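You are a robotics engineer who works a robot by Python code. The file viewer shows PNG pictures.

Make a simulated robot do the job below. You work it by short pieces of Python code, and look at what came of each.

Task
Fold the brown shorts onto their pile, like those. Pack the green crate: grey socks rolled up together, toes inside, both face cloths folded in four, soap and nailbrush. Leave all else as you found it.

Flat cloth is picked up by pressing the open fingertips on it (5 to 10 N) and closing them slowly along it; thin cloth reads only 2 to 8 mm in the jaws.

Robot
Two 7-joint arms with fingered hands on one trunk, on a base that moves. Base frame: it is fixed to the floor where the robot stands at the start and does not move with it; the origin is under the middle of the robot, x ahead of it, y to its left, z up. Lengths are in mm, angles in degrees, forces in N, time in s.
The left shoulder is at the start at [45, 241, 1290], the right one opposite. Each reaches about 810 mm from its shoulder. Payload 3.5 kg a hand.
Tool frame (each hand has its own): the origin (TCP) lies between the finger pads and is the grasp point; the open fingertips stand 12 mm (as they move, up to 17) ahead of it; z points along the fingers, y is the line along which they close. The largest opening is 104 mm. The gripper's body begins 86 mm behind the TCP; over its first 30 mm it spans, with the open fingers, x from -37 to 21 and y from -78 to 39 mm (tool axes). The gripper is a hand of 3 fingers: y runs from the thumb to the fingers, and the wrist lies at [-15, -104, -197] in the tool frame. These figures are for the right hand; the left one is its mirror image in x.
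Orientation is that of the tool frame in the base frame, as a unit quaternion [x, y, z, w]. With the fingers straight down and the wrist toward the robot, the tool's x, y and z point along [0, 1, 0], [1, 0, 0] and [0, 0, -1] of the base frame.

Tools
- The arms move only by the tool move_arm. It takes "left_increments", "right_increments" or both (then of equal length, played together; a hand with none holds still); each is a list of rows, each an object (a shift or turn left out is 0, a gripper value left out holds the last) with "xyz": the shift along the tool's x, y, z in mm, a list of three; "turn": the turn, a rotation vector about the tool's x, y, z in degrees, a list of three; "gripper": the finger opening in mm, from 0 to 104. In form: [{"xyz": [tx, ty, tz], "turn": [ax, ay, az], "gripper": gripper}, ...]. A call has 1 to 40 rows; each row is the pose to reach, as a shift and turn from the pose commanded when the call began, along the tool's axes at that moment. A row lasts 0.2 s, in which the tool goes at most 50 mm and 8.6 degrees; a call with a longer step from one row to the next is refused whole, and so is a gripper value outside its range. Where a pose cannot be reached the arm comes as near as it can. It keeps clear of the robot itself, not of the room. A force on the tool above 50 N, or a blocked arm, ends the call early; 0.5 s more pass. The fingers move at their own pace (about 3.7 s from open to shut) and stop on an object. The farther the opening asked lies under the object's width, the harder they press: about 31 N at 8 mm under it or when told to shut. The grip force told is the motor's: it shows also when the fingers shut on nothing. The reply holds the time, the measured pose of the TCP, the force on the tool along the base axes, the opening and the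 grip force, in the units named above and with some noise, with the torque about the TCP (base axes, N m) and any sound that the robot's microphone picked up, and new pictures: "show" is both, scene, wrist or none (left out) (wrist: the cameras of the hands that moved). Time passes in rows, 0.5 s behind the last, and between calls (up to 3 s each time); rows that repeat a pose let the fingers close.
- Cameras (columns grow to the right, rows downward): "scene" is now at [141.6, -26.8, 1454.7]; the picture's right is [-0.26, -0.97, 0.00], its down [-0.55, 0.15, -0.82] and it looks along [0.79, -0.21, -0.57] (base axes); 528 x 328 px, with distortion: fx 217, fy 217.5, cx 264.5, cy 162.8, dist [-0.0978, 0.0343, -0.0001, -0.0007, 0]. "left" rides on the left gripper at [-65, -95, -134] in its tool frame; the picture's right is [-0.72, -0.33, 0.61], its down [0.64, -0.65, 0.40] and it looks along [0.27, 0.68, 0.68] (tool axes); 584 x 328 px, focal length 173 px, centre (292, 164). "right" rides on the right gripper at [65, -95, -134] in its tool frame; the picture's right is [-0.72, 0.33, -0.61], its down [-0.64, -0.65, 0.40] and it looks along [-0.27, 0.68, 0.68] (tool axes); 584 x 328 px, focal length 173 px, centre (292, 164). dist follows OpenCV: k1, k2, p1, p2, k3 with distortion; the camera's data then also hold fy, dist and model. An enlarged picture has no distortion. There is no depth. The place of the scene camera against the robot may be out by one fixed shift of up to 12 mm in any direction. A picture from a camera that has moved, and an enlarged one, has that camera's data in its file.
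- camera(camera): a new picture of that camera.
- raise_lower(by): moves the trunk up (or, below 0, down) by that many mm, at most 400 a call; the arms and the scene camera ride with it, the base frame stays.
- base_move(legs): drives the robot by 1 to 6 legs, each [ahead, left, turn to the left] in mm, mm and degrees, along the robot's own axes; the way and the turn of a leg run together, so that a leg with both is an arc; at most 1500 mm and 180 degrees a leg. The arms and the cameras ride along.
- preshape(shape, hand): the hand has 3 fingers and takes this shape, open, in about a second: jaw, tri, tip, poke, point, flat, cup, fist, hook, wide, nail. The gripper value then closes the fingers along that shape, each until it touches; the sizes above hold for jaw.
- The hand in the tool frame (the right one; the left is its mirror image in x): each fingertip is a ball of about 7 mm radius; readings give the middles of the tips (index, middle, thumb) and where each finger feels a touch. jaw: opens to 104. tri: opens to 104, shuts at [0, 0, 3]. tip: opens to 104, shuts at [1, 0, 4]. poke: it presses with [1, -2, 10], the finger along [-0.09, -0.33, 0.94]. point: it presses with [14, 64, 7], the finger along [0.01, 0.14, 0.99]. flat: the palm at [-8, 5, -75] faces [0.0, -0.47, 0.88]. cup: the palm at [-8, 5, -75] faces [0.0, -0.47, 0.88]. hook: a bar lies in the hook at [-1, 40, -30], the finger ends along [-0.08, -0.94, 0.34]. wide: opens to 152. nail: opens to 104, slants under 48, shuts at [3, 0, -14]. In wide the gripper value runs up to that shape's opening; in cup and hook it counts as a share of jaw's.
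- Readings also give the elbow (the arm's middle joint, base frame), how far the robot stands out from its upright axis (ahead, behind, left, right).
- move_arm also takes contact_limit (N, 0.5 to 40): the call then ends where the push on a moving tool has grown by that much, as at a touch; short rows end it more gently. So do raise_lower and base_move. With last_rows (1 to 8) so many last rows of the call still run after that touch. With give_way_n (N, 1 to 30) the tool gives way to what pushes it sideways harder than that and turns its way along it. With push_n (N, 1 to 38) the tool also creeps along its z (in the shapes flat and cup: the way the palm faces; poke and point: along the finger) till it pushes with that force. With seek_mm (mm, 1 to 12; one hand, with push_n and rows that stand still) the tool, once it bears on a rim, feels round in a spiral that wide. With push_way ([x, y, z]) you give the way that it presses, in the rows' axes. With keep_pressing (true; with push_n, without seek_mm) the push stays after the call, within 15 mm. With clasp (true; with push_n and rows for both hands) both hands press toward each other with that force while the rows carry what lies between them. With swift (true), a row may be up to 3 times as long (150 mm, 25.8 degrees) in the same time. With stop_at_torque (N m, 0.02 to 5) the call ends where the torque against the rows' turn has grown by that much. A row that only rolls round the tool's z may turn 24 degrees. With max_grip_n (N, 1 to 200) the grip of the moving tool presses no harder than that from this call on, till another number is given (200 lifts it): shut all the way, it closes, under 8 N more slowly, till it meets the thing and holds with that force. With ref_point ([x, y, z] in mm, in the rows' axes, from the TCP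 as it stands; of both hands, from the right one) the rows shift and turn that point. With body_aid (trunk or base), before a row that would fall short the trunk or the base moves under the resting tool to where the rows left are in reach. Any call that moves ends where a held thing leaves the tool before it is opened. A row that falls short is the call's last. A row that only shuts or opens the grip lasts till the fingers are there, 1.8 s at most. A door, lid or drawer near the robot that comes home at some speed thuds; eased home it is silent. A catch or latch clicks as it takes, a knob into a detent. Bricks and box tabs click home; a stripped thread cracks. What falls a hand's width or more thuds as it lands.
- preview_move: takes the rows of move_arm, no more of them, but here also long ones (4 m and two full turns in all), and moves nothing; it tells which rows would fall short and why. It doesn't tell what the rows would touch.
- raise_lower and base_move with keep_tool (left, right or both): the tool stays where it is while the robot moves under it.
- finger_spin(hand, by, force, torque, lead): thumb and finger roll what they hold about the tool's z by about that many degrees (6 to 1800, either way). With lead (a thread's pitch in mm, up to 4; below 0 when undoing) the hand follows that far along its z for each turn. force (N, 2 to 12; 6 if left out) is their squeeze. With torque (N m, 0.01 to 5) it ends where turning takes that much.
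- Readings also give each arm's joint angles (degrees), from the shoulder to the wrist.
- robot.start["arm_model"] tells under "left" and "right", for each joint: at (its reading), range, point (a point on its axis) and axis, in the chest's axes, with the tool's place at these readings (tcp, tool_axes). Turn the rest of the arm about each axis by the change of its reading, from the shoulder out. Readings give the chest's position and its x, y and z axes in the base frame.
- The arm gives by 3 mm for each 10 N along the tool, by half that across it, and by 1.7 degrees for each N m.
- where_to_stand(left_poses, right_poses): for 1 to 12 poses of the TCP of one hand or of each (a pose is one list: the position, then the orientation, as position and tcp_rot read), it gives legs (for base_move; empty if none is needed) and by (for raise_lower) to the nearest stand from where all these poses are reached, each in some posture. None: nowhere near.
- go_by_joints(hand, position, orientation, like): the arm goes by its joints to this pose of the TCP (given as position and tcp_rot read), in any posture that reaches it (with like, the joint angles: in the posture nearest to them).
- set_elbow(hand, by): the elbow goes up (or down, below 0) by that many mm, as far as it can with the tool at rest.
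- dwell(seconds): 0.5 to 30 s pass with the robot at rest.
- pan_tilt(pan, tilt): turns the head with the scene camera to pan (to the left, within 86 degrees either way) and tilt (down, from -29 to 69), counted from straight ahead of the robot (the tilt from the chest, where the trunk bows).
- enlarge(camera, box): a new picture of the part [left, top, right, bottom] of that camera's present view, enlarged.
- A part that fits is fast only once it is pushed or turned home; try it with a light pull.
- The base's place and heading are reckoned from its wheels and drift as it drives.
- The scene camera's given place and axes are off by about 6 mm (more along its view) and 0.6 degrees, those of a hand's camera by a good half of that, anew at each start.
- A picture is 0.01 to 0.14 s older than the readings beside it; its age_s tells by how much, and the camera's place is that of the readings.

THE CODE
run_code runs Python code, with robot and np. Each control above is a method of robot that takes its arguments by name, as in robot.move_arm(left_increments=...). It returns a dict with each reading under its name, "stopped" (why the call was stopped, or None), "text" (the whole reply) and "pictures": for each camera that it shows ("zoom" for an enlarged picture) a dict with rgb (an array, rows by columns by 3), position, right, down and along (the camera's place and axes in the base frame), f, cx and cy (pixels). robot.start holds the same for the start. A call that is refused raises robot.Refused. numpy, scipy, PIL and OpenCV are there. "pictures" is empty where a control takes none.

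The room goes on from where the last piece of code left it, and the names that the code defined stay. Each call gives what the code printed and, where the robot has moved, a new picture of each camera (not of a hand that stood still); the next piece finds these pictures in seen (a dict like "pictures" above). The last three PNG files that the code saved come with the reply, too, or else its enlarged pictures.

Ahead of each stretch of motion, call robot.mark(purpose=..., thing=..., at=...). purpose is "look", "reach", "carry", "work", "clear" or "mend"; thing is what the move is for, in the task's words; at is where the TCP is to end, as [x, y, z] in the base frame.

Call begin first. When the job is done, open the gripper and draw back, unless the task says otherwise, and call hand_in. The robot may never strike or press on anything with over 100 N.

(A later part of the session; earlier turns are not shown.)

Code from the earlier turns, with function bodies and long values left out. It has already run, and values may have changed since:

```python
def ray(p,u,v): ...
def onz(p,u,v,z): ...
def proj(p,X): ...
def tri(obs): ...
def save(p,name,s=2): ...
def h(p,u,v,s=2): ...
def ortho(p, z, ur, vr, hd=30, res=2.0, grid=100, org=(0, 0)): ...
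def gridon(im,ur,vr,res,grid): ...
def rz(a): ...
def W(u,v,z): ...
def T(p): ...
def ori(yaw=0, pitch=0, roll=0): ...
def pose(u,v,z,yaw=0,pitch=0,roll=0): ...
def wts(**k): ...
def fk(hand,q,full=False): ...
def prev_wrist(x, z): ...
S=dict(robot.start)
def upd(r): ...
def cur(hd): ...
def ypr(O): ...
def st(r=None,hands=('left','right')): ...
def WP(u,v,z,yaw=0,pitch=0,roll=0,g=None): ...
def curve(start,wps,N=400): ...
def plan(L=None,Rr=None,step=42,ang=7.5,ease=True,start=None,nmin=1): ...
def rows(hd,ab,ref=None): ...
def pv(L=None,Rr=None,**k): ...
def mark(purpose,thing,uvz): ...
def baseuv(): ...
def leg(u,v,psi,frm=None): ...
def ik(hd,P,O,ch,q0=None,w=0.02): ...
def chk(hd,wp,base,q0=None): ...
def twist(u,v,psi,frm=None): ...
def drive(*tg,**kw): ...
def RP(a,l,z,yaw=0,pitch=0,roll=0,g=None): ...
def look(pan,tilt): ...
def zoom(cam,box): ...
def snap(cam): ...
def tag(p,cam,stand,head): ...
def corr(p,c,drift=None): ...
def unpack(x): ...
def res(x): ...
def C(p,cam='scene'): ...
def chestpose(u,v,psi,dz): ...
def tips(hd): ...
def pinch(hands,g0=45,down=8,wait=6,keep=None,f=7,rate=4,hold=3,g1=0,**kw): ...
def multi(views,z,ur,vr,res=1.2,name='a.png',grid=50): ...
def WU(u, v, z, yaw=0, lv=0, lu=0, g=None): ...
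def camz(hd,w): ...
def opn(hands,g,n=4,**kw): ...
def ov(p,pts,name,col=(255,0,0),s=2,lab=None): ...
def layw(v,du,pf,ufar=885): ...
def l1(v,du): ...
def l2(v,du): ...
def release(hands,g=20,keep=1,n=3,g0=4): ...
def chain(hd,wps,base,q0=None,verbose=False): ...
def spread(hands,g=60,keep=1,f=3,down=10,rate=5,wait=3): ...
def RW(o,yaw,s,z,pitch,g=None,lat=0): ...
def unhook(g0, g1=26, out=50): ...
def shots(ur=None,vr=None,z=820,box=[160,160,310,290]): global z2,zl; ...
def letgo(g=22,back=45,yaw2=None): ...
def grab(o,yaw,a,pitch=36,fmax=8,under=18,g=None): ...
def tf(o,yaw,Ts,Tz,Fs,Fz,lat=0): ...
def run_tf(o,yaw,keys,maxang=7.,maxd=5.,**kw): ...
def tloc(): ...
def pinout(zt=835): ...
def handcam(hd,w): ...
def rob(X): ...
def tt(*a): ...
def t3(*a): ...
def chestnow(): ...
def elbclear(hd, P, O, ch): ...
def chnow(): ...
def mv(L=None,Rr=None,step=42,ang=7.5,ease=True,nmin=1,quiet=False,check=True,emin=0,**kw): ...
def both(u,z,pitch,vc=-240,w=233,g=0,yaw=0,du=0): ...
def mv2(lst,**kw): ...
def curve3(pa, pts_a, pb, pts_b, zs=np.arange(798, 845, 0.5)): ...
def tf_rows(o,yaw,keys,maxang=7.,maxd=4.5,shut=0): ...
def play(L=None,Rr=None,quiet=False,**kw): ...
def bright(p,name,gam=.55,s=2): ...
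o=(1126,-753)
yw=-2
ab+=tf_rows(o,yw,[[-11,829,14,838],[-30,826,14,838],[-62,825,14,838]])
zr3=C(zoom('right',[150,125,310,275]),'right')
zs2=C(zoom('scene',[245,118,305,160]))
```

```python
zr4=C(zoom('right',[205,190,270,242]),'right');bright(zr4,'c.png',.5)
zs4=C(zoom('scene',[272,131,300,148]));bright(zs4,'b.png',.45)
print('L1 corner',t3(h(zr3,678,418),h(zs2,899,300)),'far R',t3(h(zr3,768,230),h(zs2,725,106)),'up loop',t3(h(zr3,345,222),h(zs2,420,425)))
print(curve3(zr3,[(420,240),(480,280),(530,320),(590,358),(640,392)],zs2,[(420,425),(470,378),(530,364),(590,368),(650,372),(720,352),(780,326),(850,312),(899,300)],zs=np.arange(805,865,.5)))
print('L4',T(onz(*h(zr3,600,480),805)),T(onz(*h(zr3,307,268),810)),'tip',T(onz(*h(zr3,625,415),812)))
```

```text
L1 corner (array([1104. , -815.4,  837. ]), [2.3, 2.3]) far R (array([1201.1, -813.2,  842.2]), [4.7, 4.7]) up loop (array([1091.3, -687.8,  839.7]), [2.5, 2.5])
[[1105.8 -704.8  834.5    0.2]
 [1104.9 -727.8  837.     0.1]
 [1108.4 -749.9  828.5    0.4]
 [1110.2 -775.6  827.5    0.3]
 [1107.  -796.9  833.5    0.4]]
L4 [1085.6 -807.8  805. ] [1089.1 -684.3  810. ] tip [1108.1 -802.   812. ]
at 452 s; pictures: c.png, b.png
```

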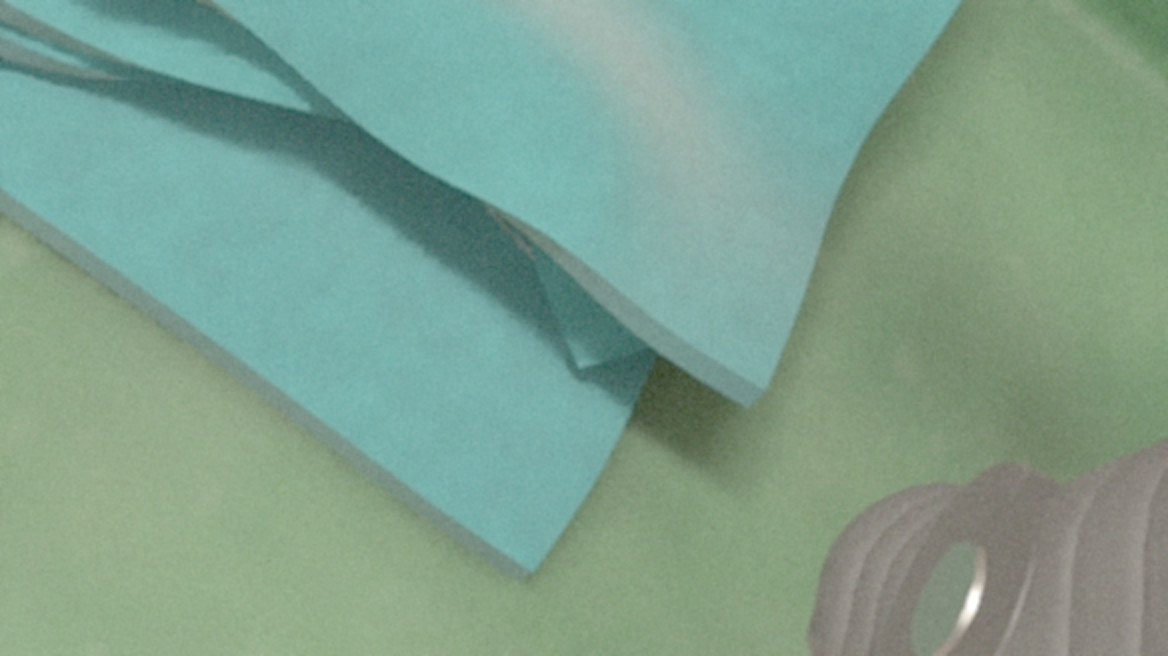

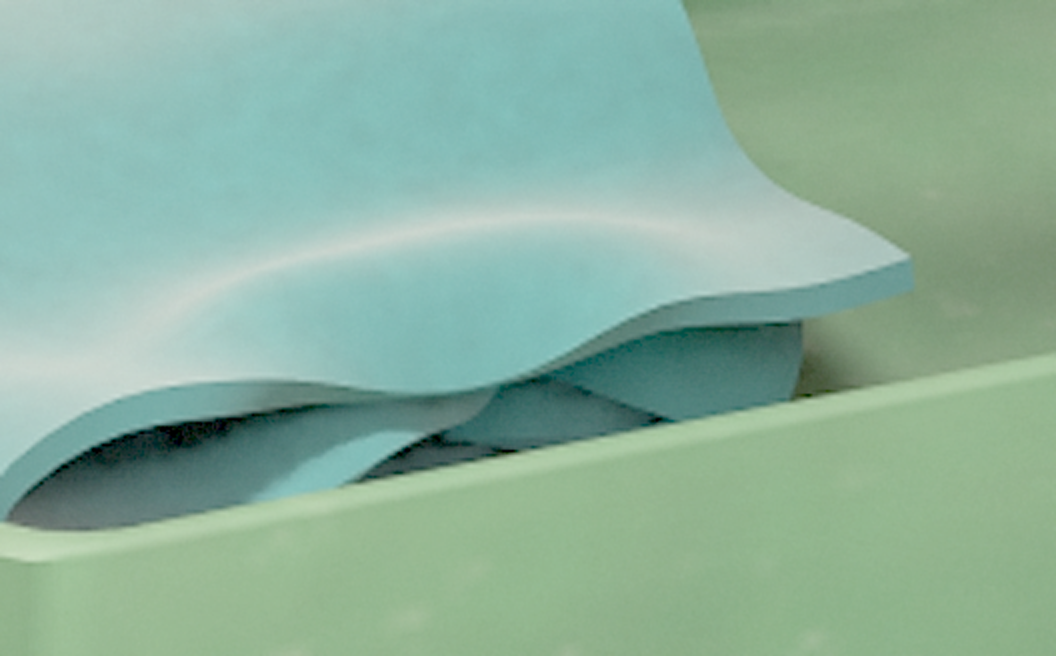

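```python
mark('mend','teal face cloth',(1130,-754,824))
o=(1087,-753);yw=-2
k0=[-11,812,57,828]
mv(Rr=[WP(1095,-760,905,-2,11,0,56),tf(o,yw,-13,840,55,855),tf(o,yw,*k0)],step=32);print(tips('right'))
zr3=C(zoom('right',[170,110,370,280]),'right');bright(zr3,'a.png',.7)
ab=tf_rows(o,yw,[k0,[-8,811.6,57,826],[12,812,57,825],[24,814.5,57,825],[32,817,57,824.5]],shut=3)
play(Rr=ab,max_grip_n=11);print(tips('right'))
zr3=C(zoom('right',[170,110,370,280]),'right');bright(zr3,'c.png',.7)
zs2=C(zoom('scene',[245,118,305,160]));bright(zs2,'b.png',.7)
```

```text
R uvz [1109.  -753.6  823.5] ypr [-2. 13. -0.] F [-1.4 -0.2  1.9] gap 56.2 grip 0.1 q [78, 58, -71, 69, 48, -41, 43] elb [ 699. -852. 1031.]
base uv [ 306.8 -460.5] psi 15.4 chest [ 388.3 -436.5 1102.9] t 453.7
  > right_touch: [-, -, [4.1, -40.1, 12.1]]
  > right joints allow a turn about the tool's z of: [80.0, -10.0]
[[1144.1 -749.   827.1]
 [1144.6 -765.9  827.7]
 [1075.2 -752.9  812.9]]
R uvz [1130.3 -754.3  825.1] ypr [-2. 17. -0.] F [-2.1  1.2  2.9] gap 17.9 grip 10.8 q [78, 56, -70, 64, 44, -36, 43] elb [ 707. -840. 1025.]
base uv [ 306.8 -460.5] psi 15.4 chest [ 388.1 -436.4 1102.9] t 457.1
  > right joints allow a turn about the tool's z of: [80.0, -10.0]
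[[1144.5 -749.2  826.2]
 [1146.1 -765.7  827. ]
 [1121.2 -753.3  821.1]]
at 457 s; pictures: scene, right, a.png, c.png, b.png
```

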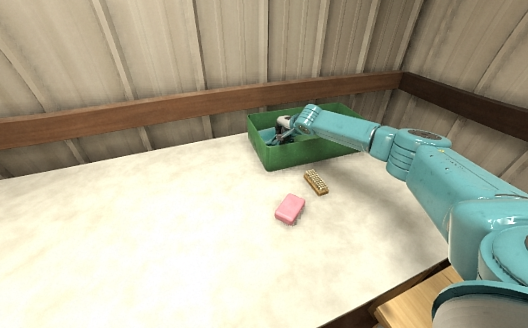

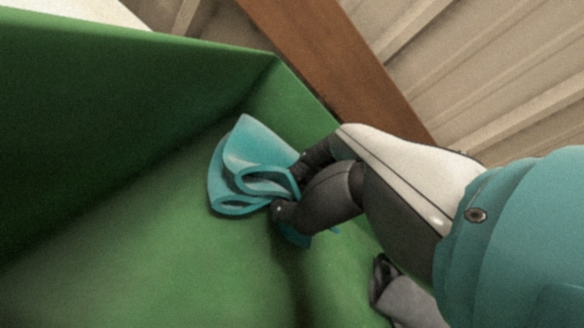

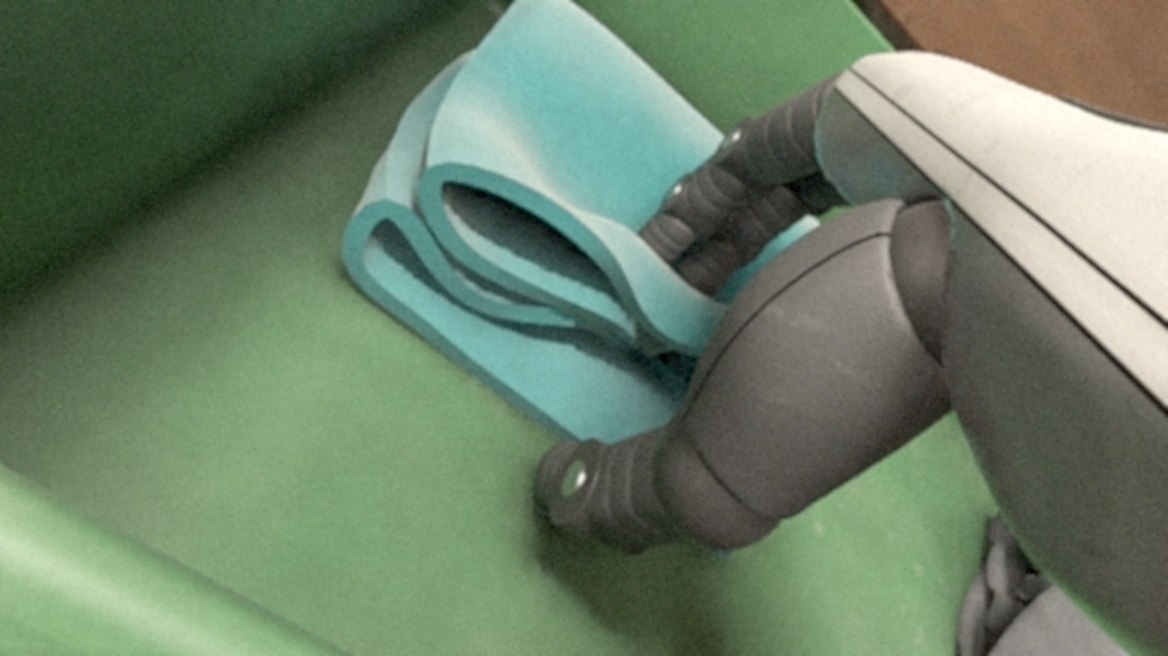

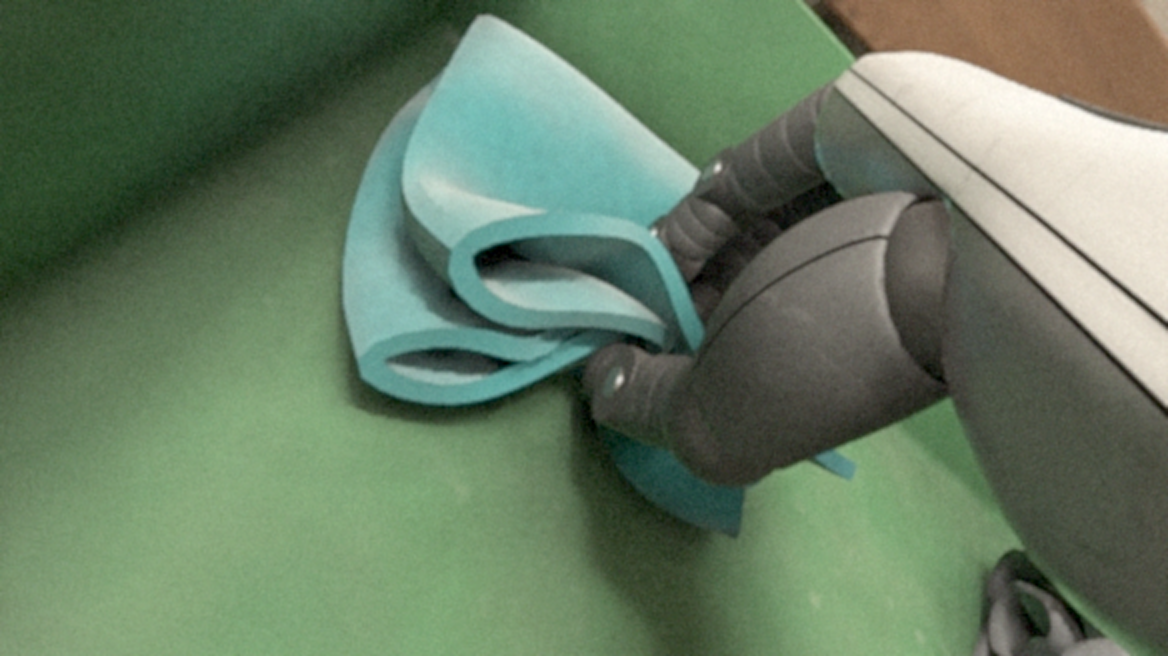

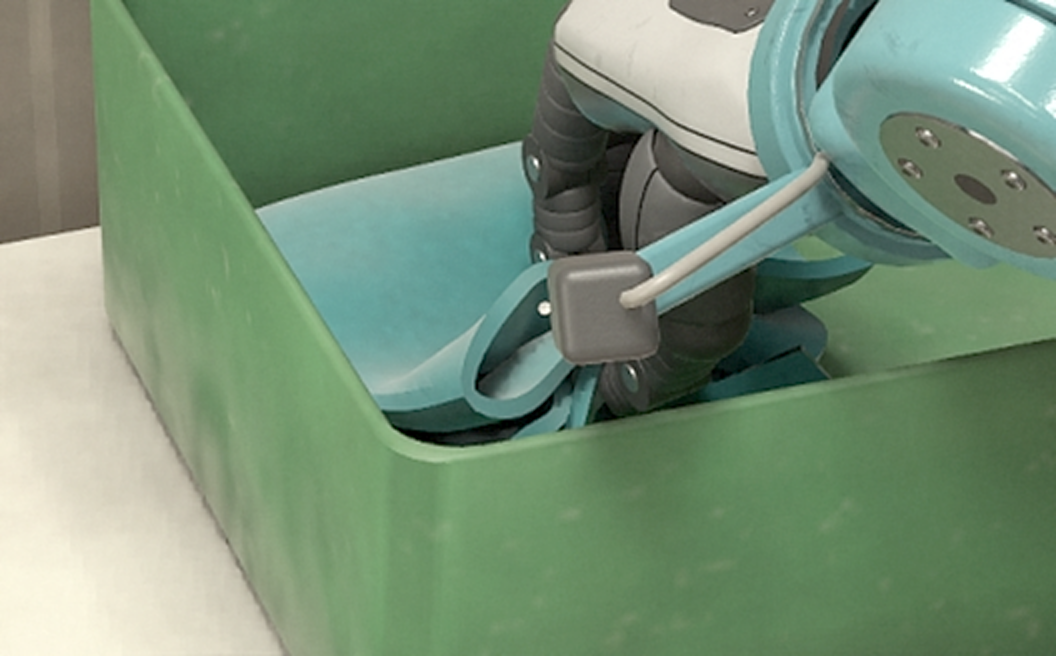

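```python
mark('mend','teal face cloth',(935,-750,945))
mv(Rr=[WP(1126,-753,900,-2,15,0,0),WP(1085,-750,1005,-2,10,0,0),WP(975,-750,1005,-2,3,0,0),WP(935,-750,945,-2,0,0,0)],step=38)
zr3=C(zoom('right',[150,110,380,310]),'right');bright(zr3,'c.png',.7)
zs2=C(zoom('scene',[235,110,345,200]));bright(zs2,'b.png',.7)
```

```text
R uvz [ 935.6 -751.3  944.3] ypr [-2. -0.  0.] F [-0.7 -0.5  0.6] gap 12.7 grip 10.8 q [89, 83, -66, 111, 66, -74, 47] elb [ 613. -931. 1094.]
base uv [ 306.8 -460.5] psi 15.4 chest [ 388.7 -436.4 1102.3] t 460.0
  > right joints allow a turn about the tool's z of: [150.0, -130.0]
at 460 s; pictures: scene, right, c.png, b.png
```

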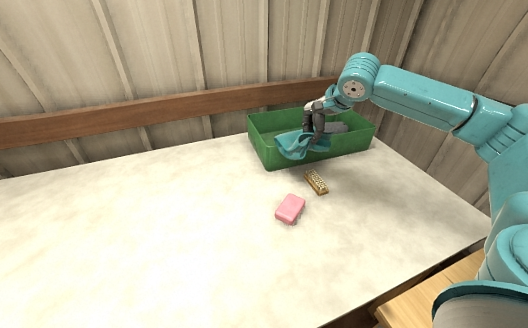

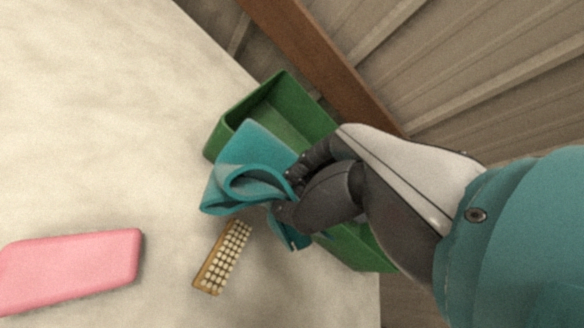

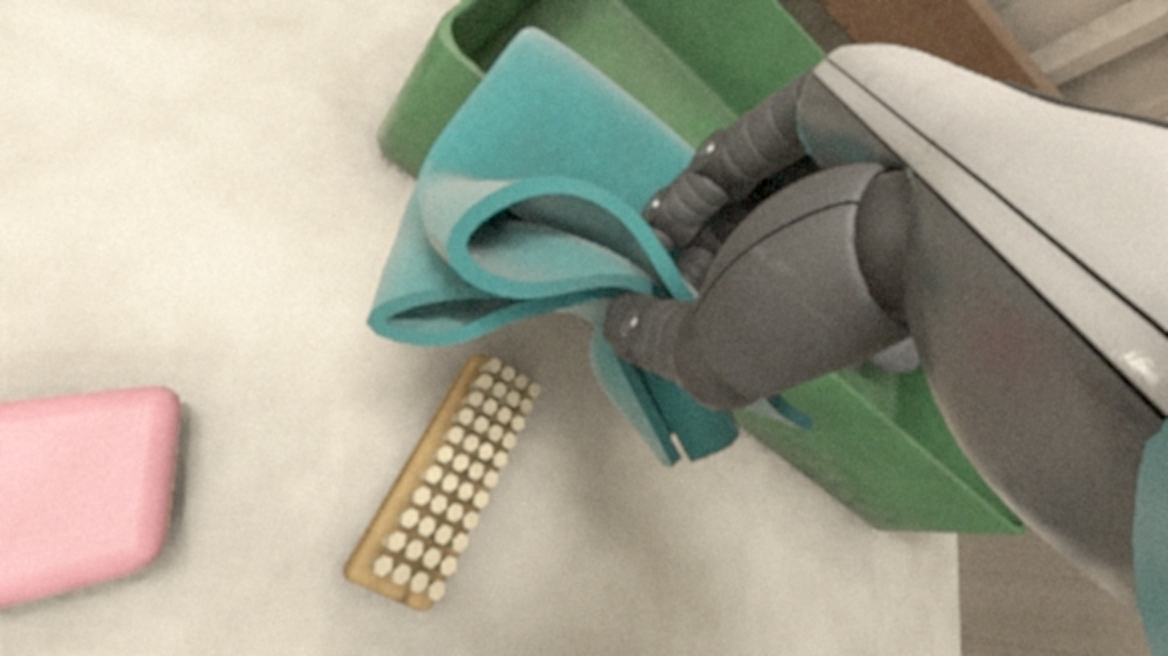

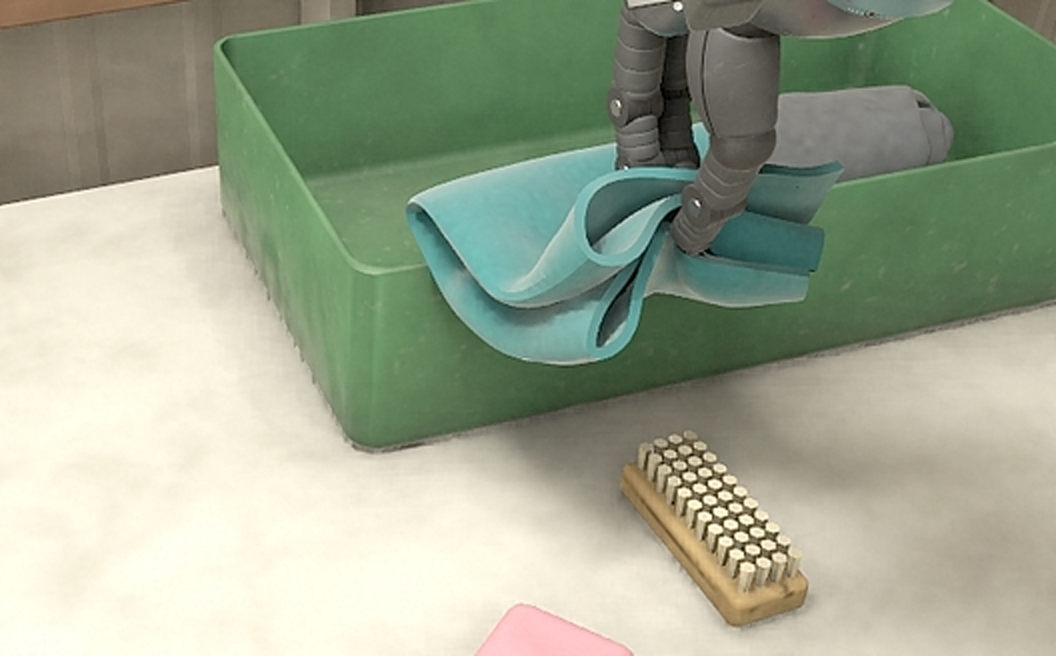

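```python
zr4=C(zoom('right',[255,195,345,270]),'right');bright(zr4,'c.png',.55)
zs4=C(zoom('scene',[298,128,338,158]));bright(zs4,'b.png',.55)
print('closed',t3(h(zr3,530,30),h(zs2,410,205)),'low loop',t3(h(zr3,372,322),h(zs2,600,352)),'up loop',t3(h(zr3,452,255),h(zs2,590,255)))
for a,b in [((808,425),(838,168)),((735,435),(812,222)),((692,460),(818,270)),((672,463),(806,300))]: print(t3(h(zr3,*a),h(zs2,*b)))
```

```text
closed (array([1009.2, -674.3,  921.4]), [2.4, 2.4]) low loop (array([ 890.4, -696.6,  922.4]), [3.6, 3.6]) up loop (array([ 902.8, -697.7,  955.6]), [1.4, 1.4])
(array([ 926.3, -819. ,  952.4]), [0.7, 0.7])
(array([ 916.9, -804.2,  936.7]), [0.8, 0.8])
(array([ 909.8, -805.2,  918.2]), [1.8, 1.8])
(array([ 911.1, -805.7,  903.7]), [0.1, 0.1])
at 460 s; pictures: c.png, b.png
```

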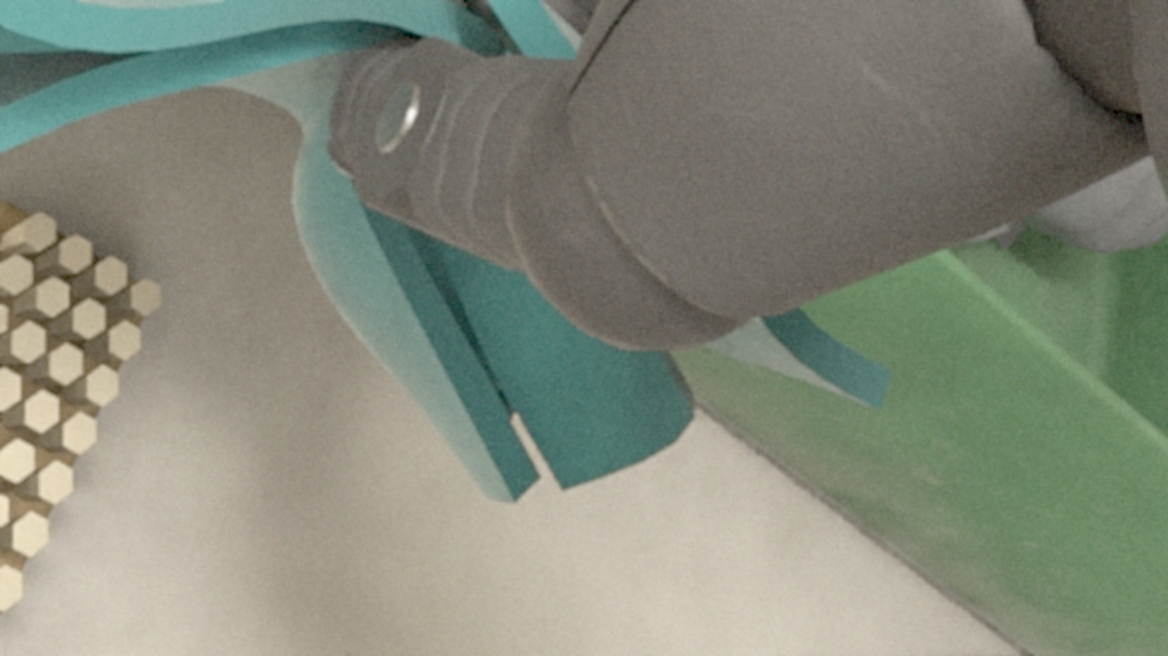

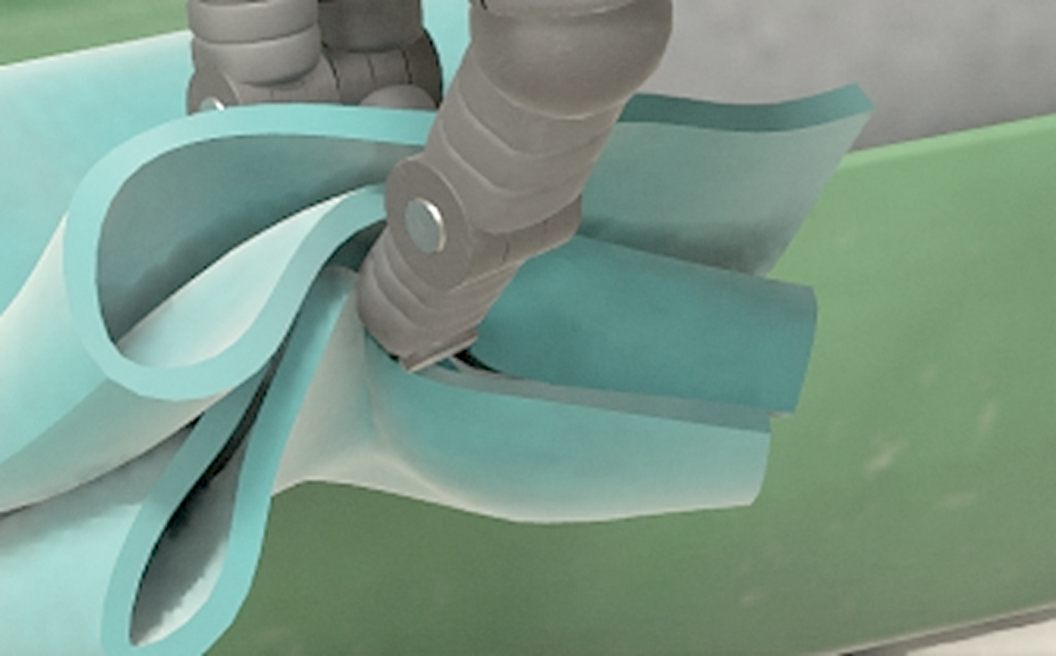

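```python
mark('mend','teal face cloth',(1100,-750,833))
mv(Rr=[WP(905,-750,945,-2,-18,0,0),WP(925,-750,935,-2,-34,0,0),WP(990,-750,932,-2,-30,0,0),WP(1042,-750,915,-2,-18,0,0),WP(1066,-750,877,-2,-9,0,0),WP(1074,-750,846,-2,-7,0,0),WP(1100,-750,836,-2,-3,0,0)],step=24,ang=6)
zr3=C(zoom('right',[120,110,380,328]),'right');bright(zr3,'c.png',.7)
zs2=C(zoom('scene',[240,110,320,175]));bright(zs2,'b.png',.7)
```

```text
R uvz [1100.3 -749.9  836.2] ypr [-2. -3. -0.] F [-0.3 -0.7  0.3] gap 12.2 grip 11.1 q [87, 50, -71, 52, 66, -57, 21] elb [ 731. -812. 1049.]
base uv [ 306.8 -460.5] psi 15.4 chest [ 388.2 -436.6 1103.3] t 463.9
  > right joints allow a turn about the tool's z of: [60.0, -30.0]
at 464 s; pictures: scene, right, c.png, b.png
```

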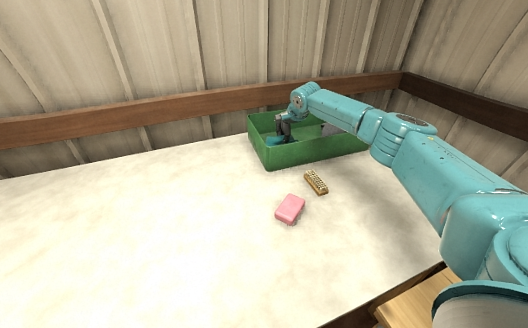

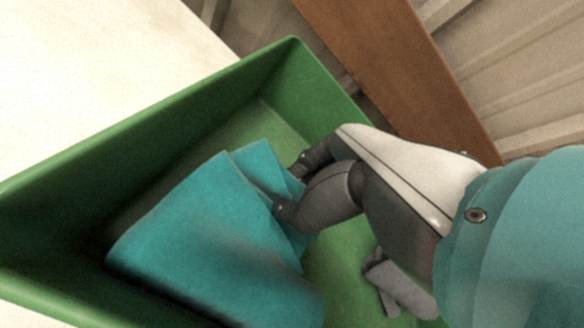

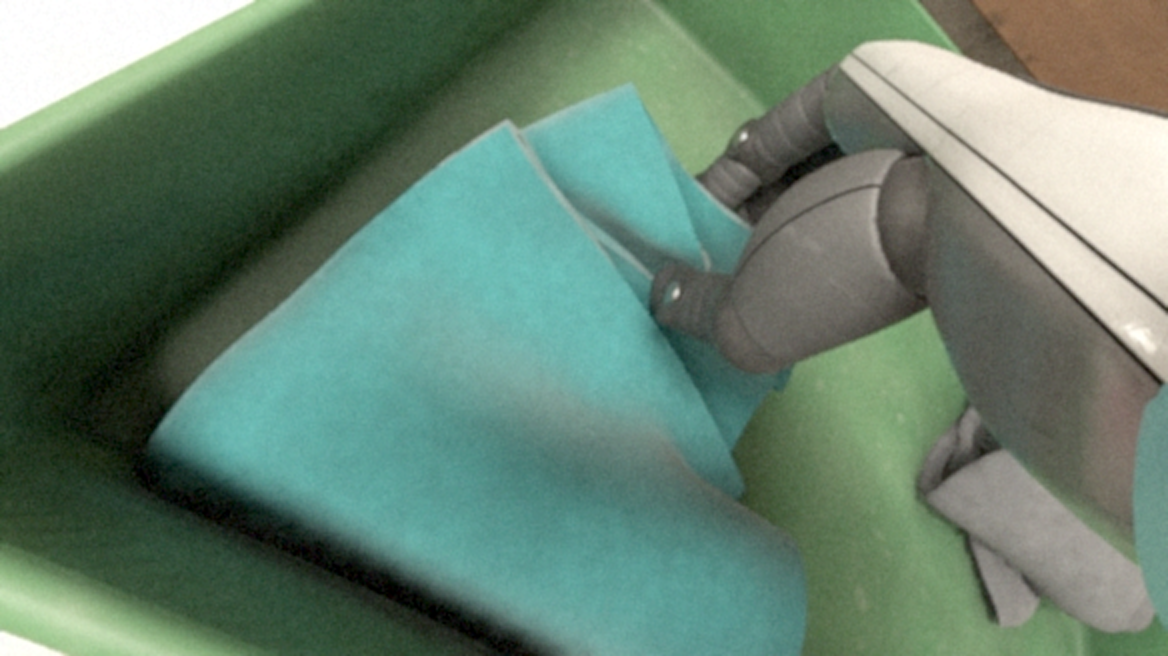

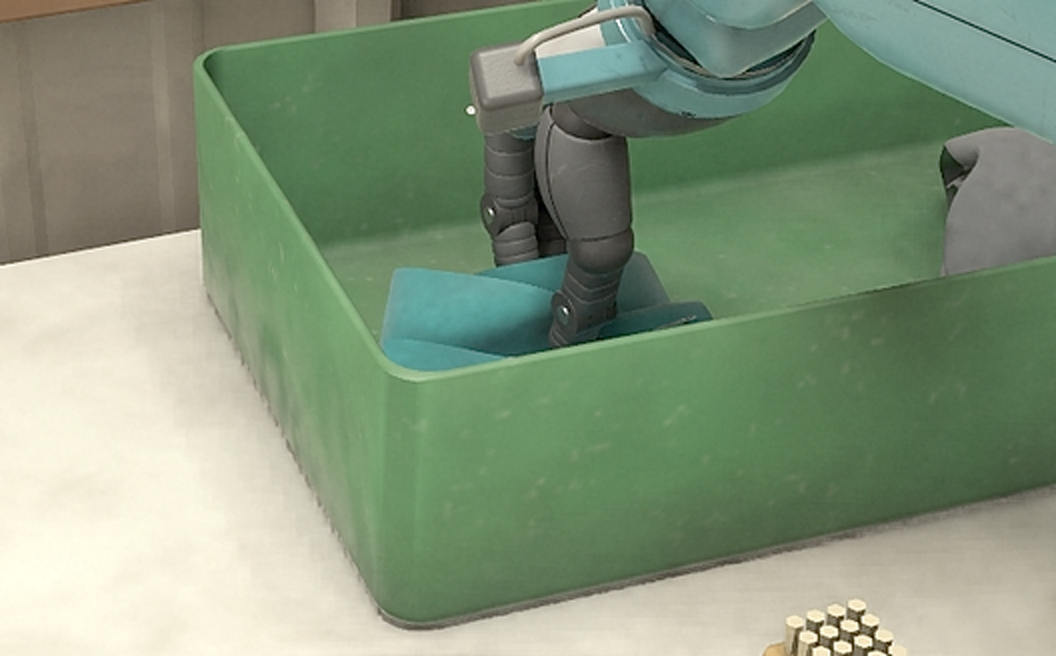

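```python
mark('mend','teal face cloth',(1160,-750,836))
o=(1132,-750);yw=-2
ab=[WP(1110,-750,835,-2,0,0,0),WP(1122,-750,834,-2,4,0,0),WP(1132,-750,833,-2,7,0,0)]
ab+=[RW(o,yw,(g-12)/2,833+(g-12)*.06,7+(g-12)*.13,g) for g in (18,24,30,36,42,48,54,60,60)]
play(Rr=ab);print(tips('right'))
zr3=C(zoom('right',[120,110,380,328]),'right');bright(zr3,'a.png',.7)
```

```text
R uvz [1155.9 -750.6  836. ] ypr [-2. 13.  0.] F [-1.1  0.4  1. ] gap 58.8 grip 0.2 q [84, 47, -70, 48, 56, -38, 27] elb [ 734. -801. 1034.]
base uv [ 306.8 -460.5] psi 15.4 chest [ 388.3 -436.5 1103.3] t 466.9
  > right joints allow a turn about the tool's z of: [50.0, -10.0]
[[1193.4 -745.3  840.4]
 [1192.2 -762.9  840.1]
 [1119.8 -749.2  824.5]]
at 467 s; pictures: scene, right, a.png
```

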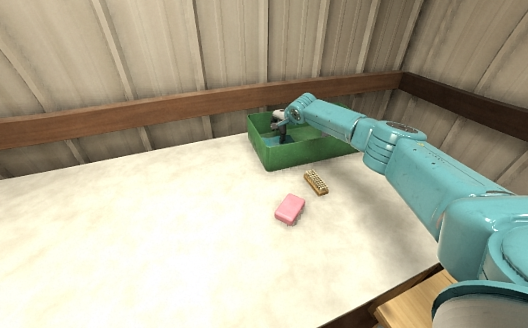

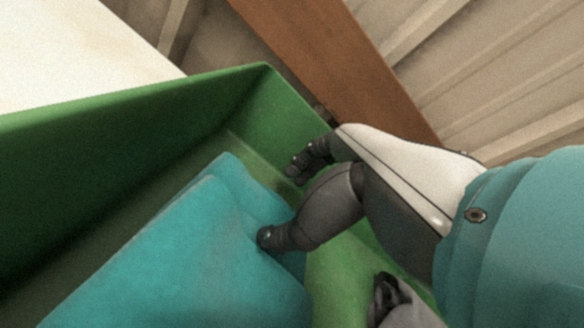

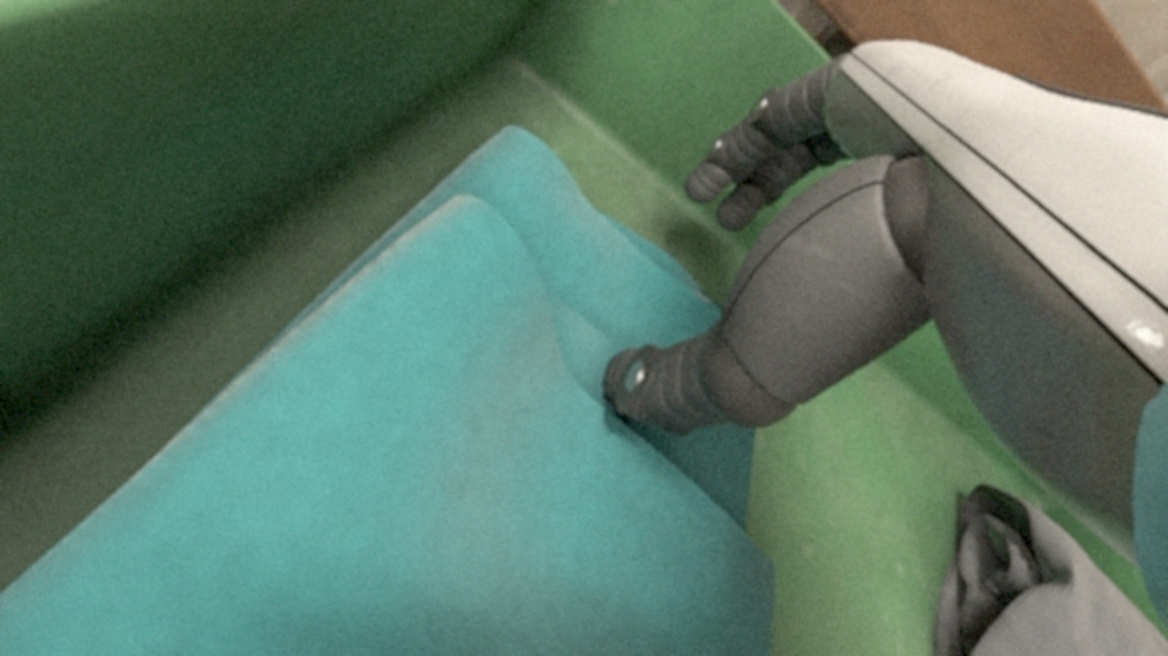

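```python
mv(Rr=[WP(1155,-750,862,-2,13,0,59),WP(1090,-760,925,-2,6,0,44)],step=30)
zr3=C(zoom('right',[110,110,370,328]),'right');bright(zr3,'c.png',.7)
zs2=C(zoom('scene',[245,115,315,165]));bright(zs2,'b.png',.7)
multi([zs2,zr3],822,(990,1230),(-860,-640),res=.4,grid=20)
```

```text
R uvz [1089.5 -760.2  924.7] ypr [-2.  6.  0.] F [-0.2  0.4  0.2] gap 43.4 grip 0.1 q [92, 61, -70, 72, 61, -60, 31] elb [ 702. -859. 1075.]
base uv [ 306.9 -460.4] psi 15.4 chest [ 388.6 -436.4 1102.4] t 468.6
  > right joints allow a turn about the tool's z of: [80.0, -50.0]
at 469 s; pictures: scene, right, c.png, b.png, a.png
```

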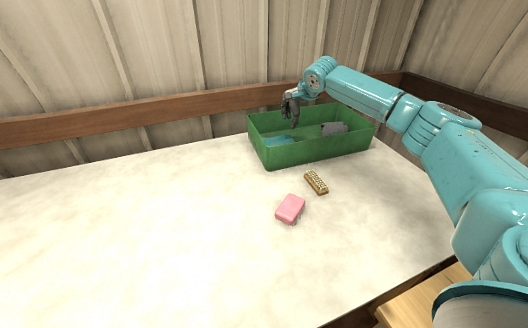

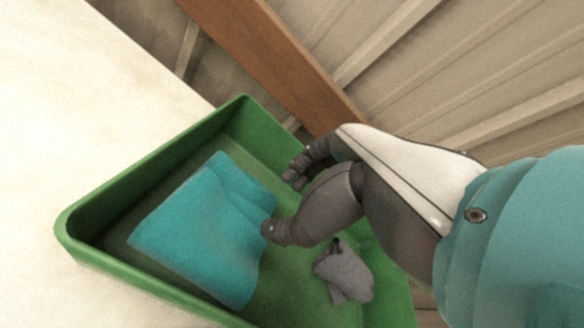

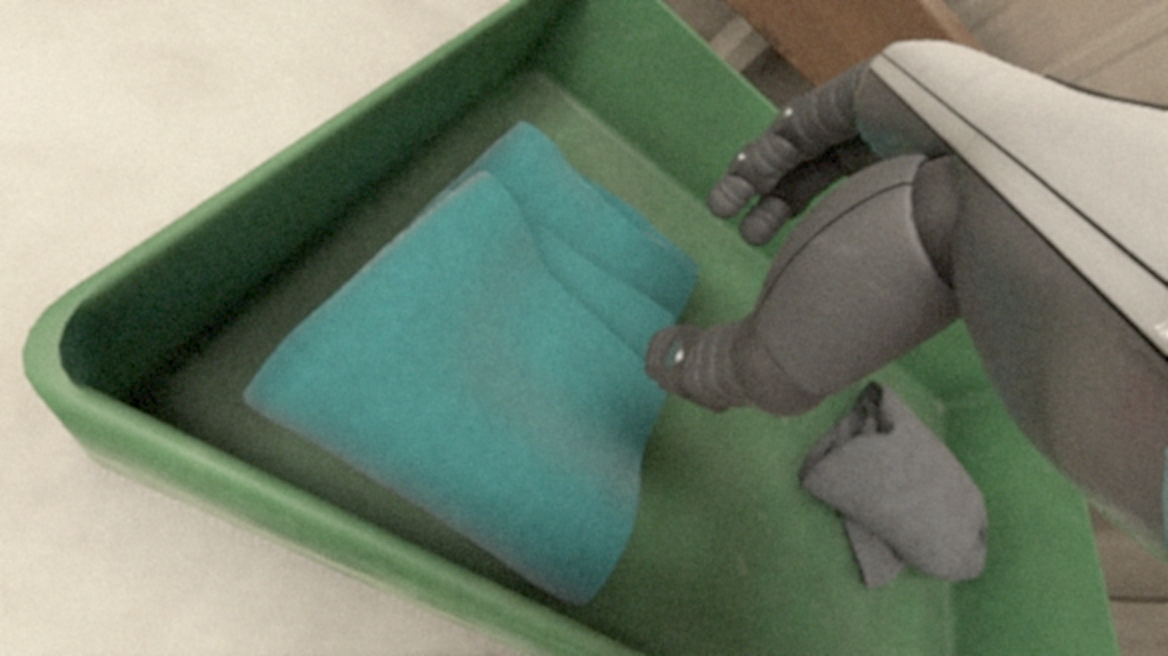

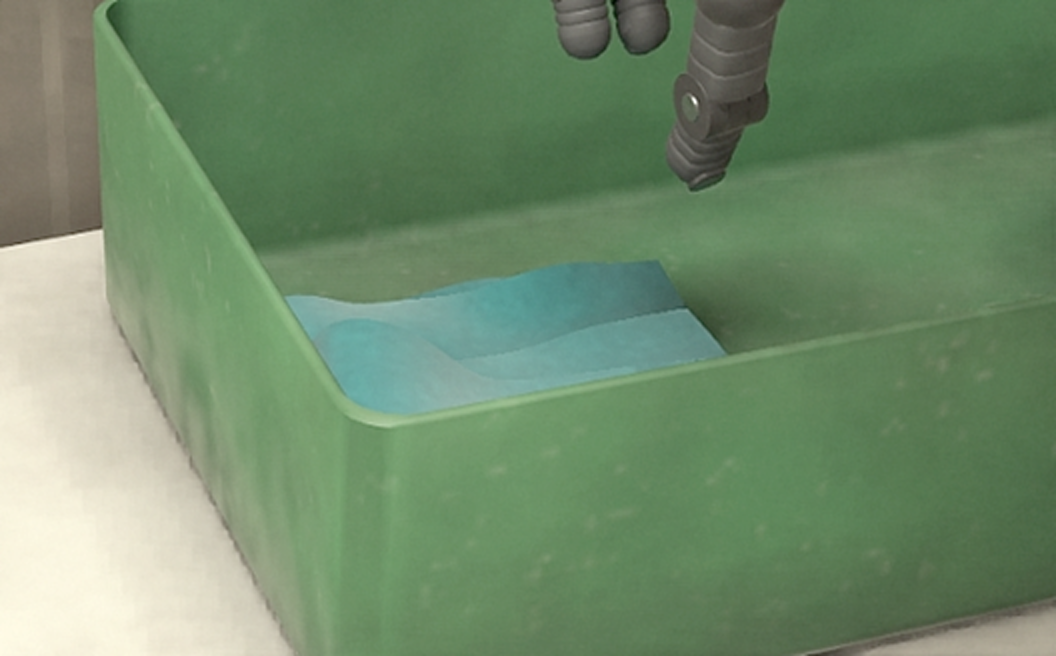

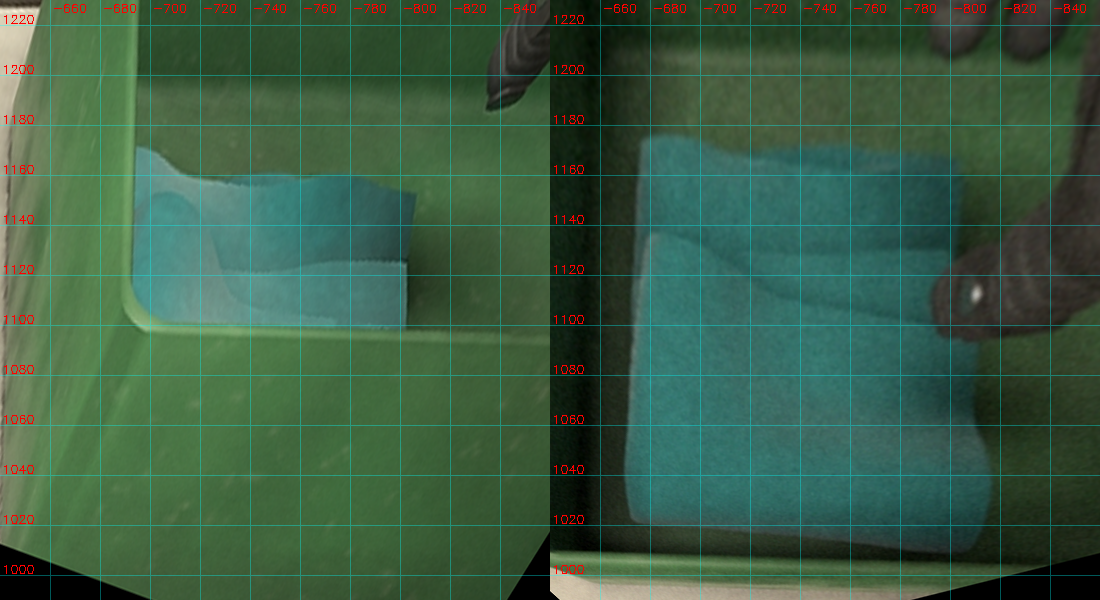

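```python
print('L3 corner',t3(h(zr3,673,318),h(zs2,686,309)),'L2 corner',t3(h(zr3,697,270),h(zs2,659,262)),'top tube',t3(h(zr3,490,175),h(zs2,350,322)))
print(curve3(zr3,[(560,243),(600,270),(640,295)],zs2,[(470,358),(540,342),(600,322),(650,312),(686,309)],zs=np.arange(805,850,.5)))
print(curve3(zr3,[(545,265),(580,298),(620,335)],zs2,[(400,333),(450,358),(490,375),(560,378),(630,370)],zs=np.arange(805,850,.5)))
o=(1128,-765);yw=-2
pv(Rr=[tf(o,yw,-50,850,13,850),tf(o,yw,-50,826,13,822),tf(o,yw,-16,825,8,823)])
```

```text
L3 corner (array([1130.7, -803.5,  817.8]), [1.9, 1.9]) L2 corner (array([1172.9, -813.7,  808. ]), [4.0, 4.0]) top tube (array([1112.8, -687.9,  851.7]), [4.6, 4.6])
[[1127.7 -728.4  821.5   11.1]
 [1131.3 -753.9  816.     0.1]
 [1130.2 -778.2  819.5    0.1]]
[[1110.3 -727.2  827.5    0.2]
 [1111.7 -751.5  817.5    0.1]
 [1107.2 -778.3  817.     3.4]]
4 rows: every row is in reach
at 469 s; pictures: scene
```

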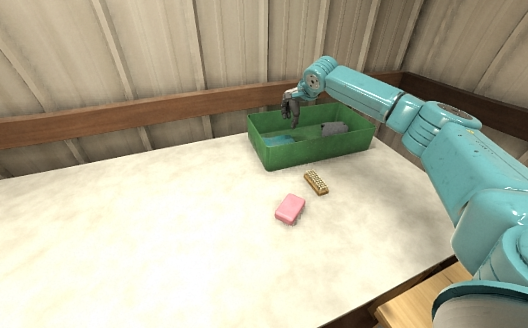

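```python
mark('mend','teal face cloth',(1126,-765,825))
k0=[-48,826.5,13,819.5]
mv(Rr=[tf(o,yw,-50,852,11,849),tf(o,yw,*k0)],step=30,quiet=True);print(tips('right'),T(S['right_wrist_force']))
ab=tf_rows(o,yw,[k0,[-28,825.5,12,819.5],[-14,823.5,10,820]],shut=3)
play(Rr=ab,max_grip_n=11);print(tips('right'))
zr3=C(zoom('right',[110,110,370,328]),'right');bright(zr3,'c.png',.7)
zs2=C(zoom('scene',[245,115,315,165]));bright(zs2,'b.png',.7)
```

```text
[[1141.6 -759.3  820. ]
 [1140.9 -776.   820.3]
 [1080.3 -763.9  828. ]] [ 0.5 -0.3  2. ]
Traceback (most recent call last):
  File "code172", line 5, in <module>
    play(Rr=ab,max_grip_n=11);print(tips('right'))
    ~~~~^^^^^^^^^^^^^^^^^^^^^
  File "code133", line 15, in play
    if 'fall short' in t: raise RuntimeError('NOT RUN: '+t)
                          ^^^^^^^^^^^^^^^^^^^^^^^^^^^^^^^^^
RuntimeError: NOT RUN: right hand would fall short: row 5, 6, 7, 8, 9, 10, 11, 12 (row 5: the arm is stretched; short by 3.0 mm and 1.0 degrees; the last pose is in reach with the trunk moved by -150.0 mm; with body_aid the robot looks for a place from which the rows are in reach)
right fingertips at the last pose, as now bent (base frame): [[1382.0, -80.0, 816.0], [1389.0, -96.0, 817.0], [1330.0, -115.0, 826.0]]
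at 470 s; pictures: scene, right
```

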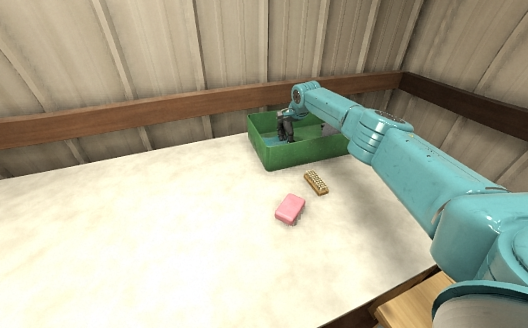

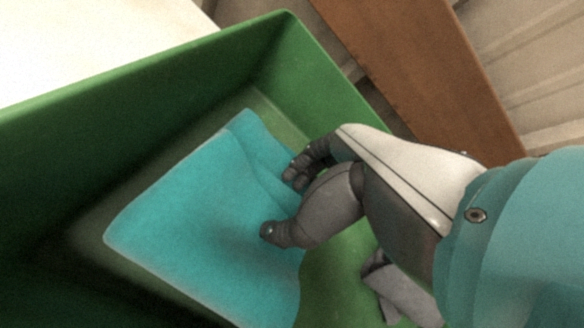

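```python
print(S['stands out'])
r=drive((307,-460,28),keep_tool='right');print(tips('right'))
zr3=C(zoom('right',[110,110,370,328]),'right');bright(zr3,'c.png',.7)
```

```text
[750.0, 240.0, 580.0, 550.0]
L uvz [620.8 -33.7 909.8] ypr [18.  5. -0.] F [-0.7  0.3 -0.7] gap 32.5 grip 0.2 q [77, 68, -61, 139, 51, -78, 59] elb [ 274.  100. 1049.]
R uvz [1110.7 -767.1  827.4] ypr [-2. -6. -0.] F [0.6 0.1 1.5] gap 47.3 grip 0.1 q [80, 70, -68, 54, 75, -56, 16] elb [ 750. -806. 1057.]
base uv [ 309.1 -459. ] psi 28.1 chest [ 382.  -419.6 1101.9] t 472.8
[[1140.6 -762.4  820.2]
 [1139.9 -779.1  820.5]
 [1079.3 -766.8  827.9]]
at 473 s; pictures: scene, right, left, c.png
```

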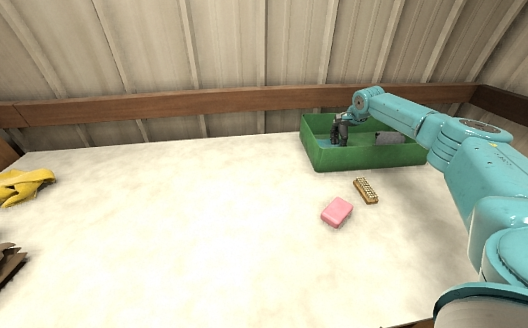

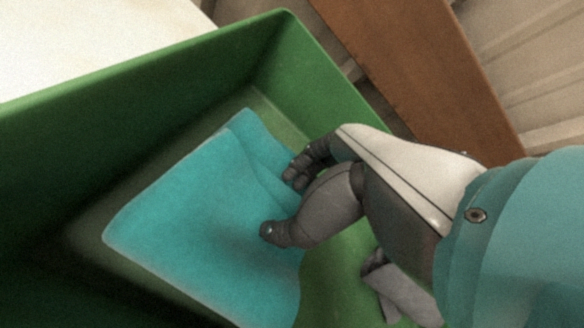

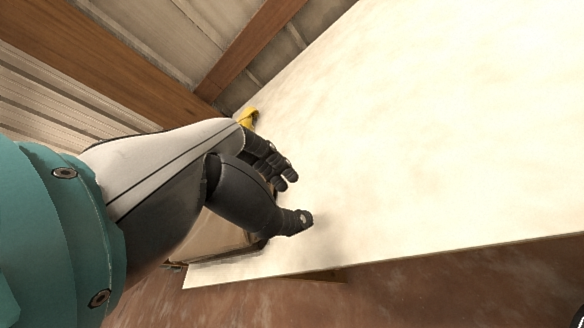

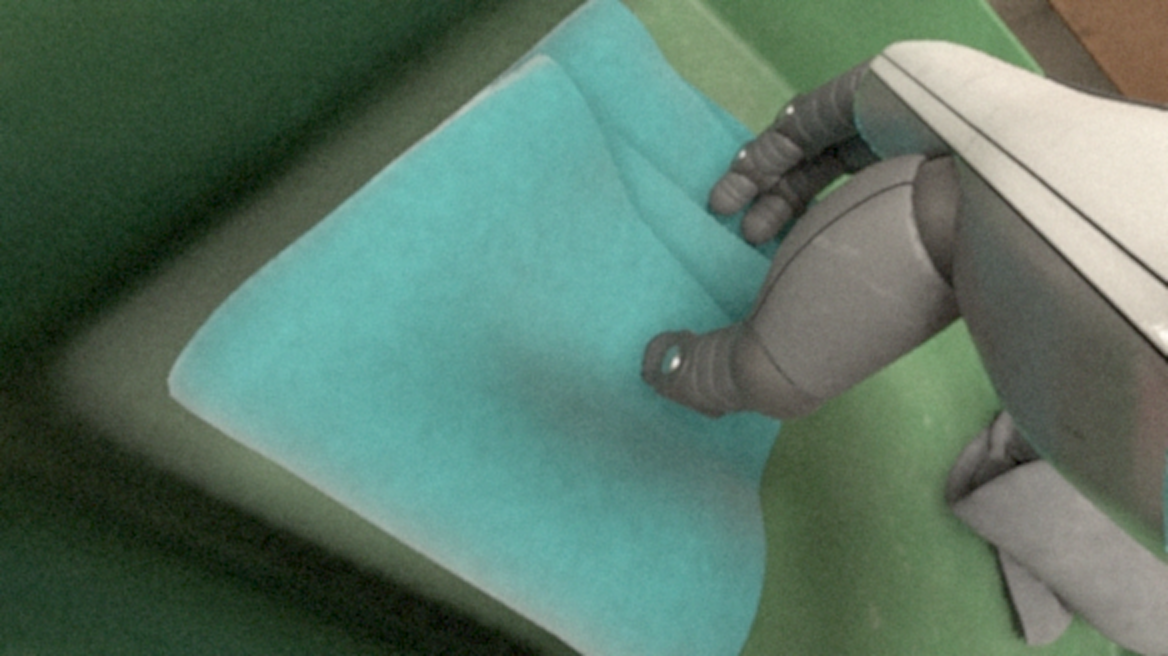

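```python
o=(1127,-768)
k0=[-48,827,13,819.5]
ab=tf_rows(o,yw,[k0,[-28,826,12,819.5],[-14,824,10,820]],shut=3)
play(Rr=ab,max_grip_n=11);print(tips('right'))
zr3=C(zoom('right',[110,110,370,328]),'right');bright(zr3,'c.png',.7)
zs2=C(zoom('scene',[300,115,370,165]));bright(zs2,'b.png',.7)
```

```text
R uvz [1125.3 -767.7  826.5] ypr [ -2. -10.   0.] F [-0.6 -0.6  3.1] gap 19.8 grip 11.5 q [85, 61, -67, 37, 77, -60, 6] elb [ 776. -767. 1056.]
base uv [ 309.1 -459. ] psi 28.1 chest [ 381.7 -419.5 1101.9] t 475.6
  > right joints allow a turn about the tool's z of: [50.0, -10.0]
[[1138.6 -762.9  821.5]
 [1139.6 -778.4  821.6]
 [1112.2 -767.   827. ]]
at 476 s; pictures: scene, right, c.png, b.png
```

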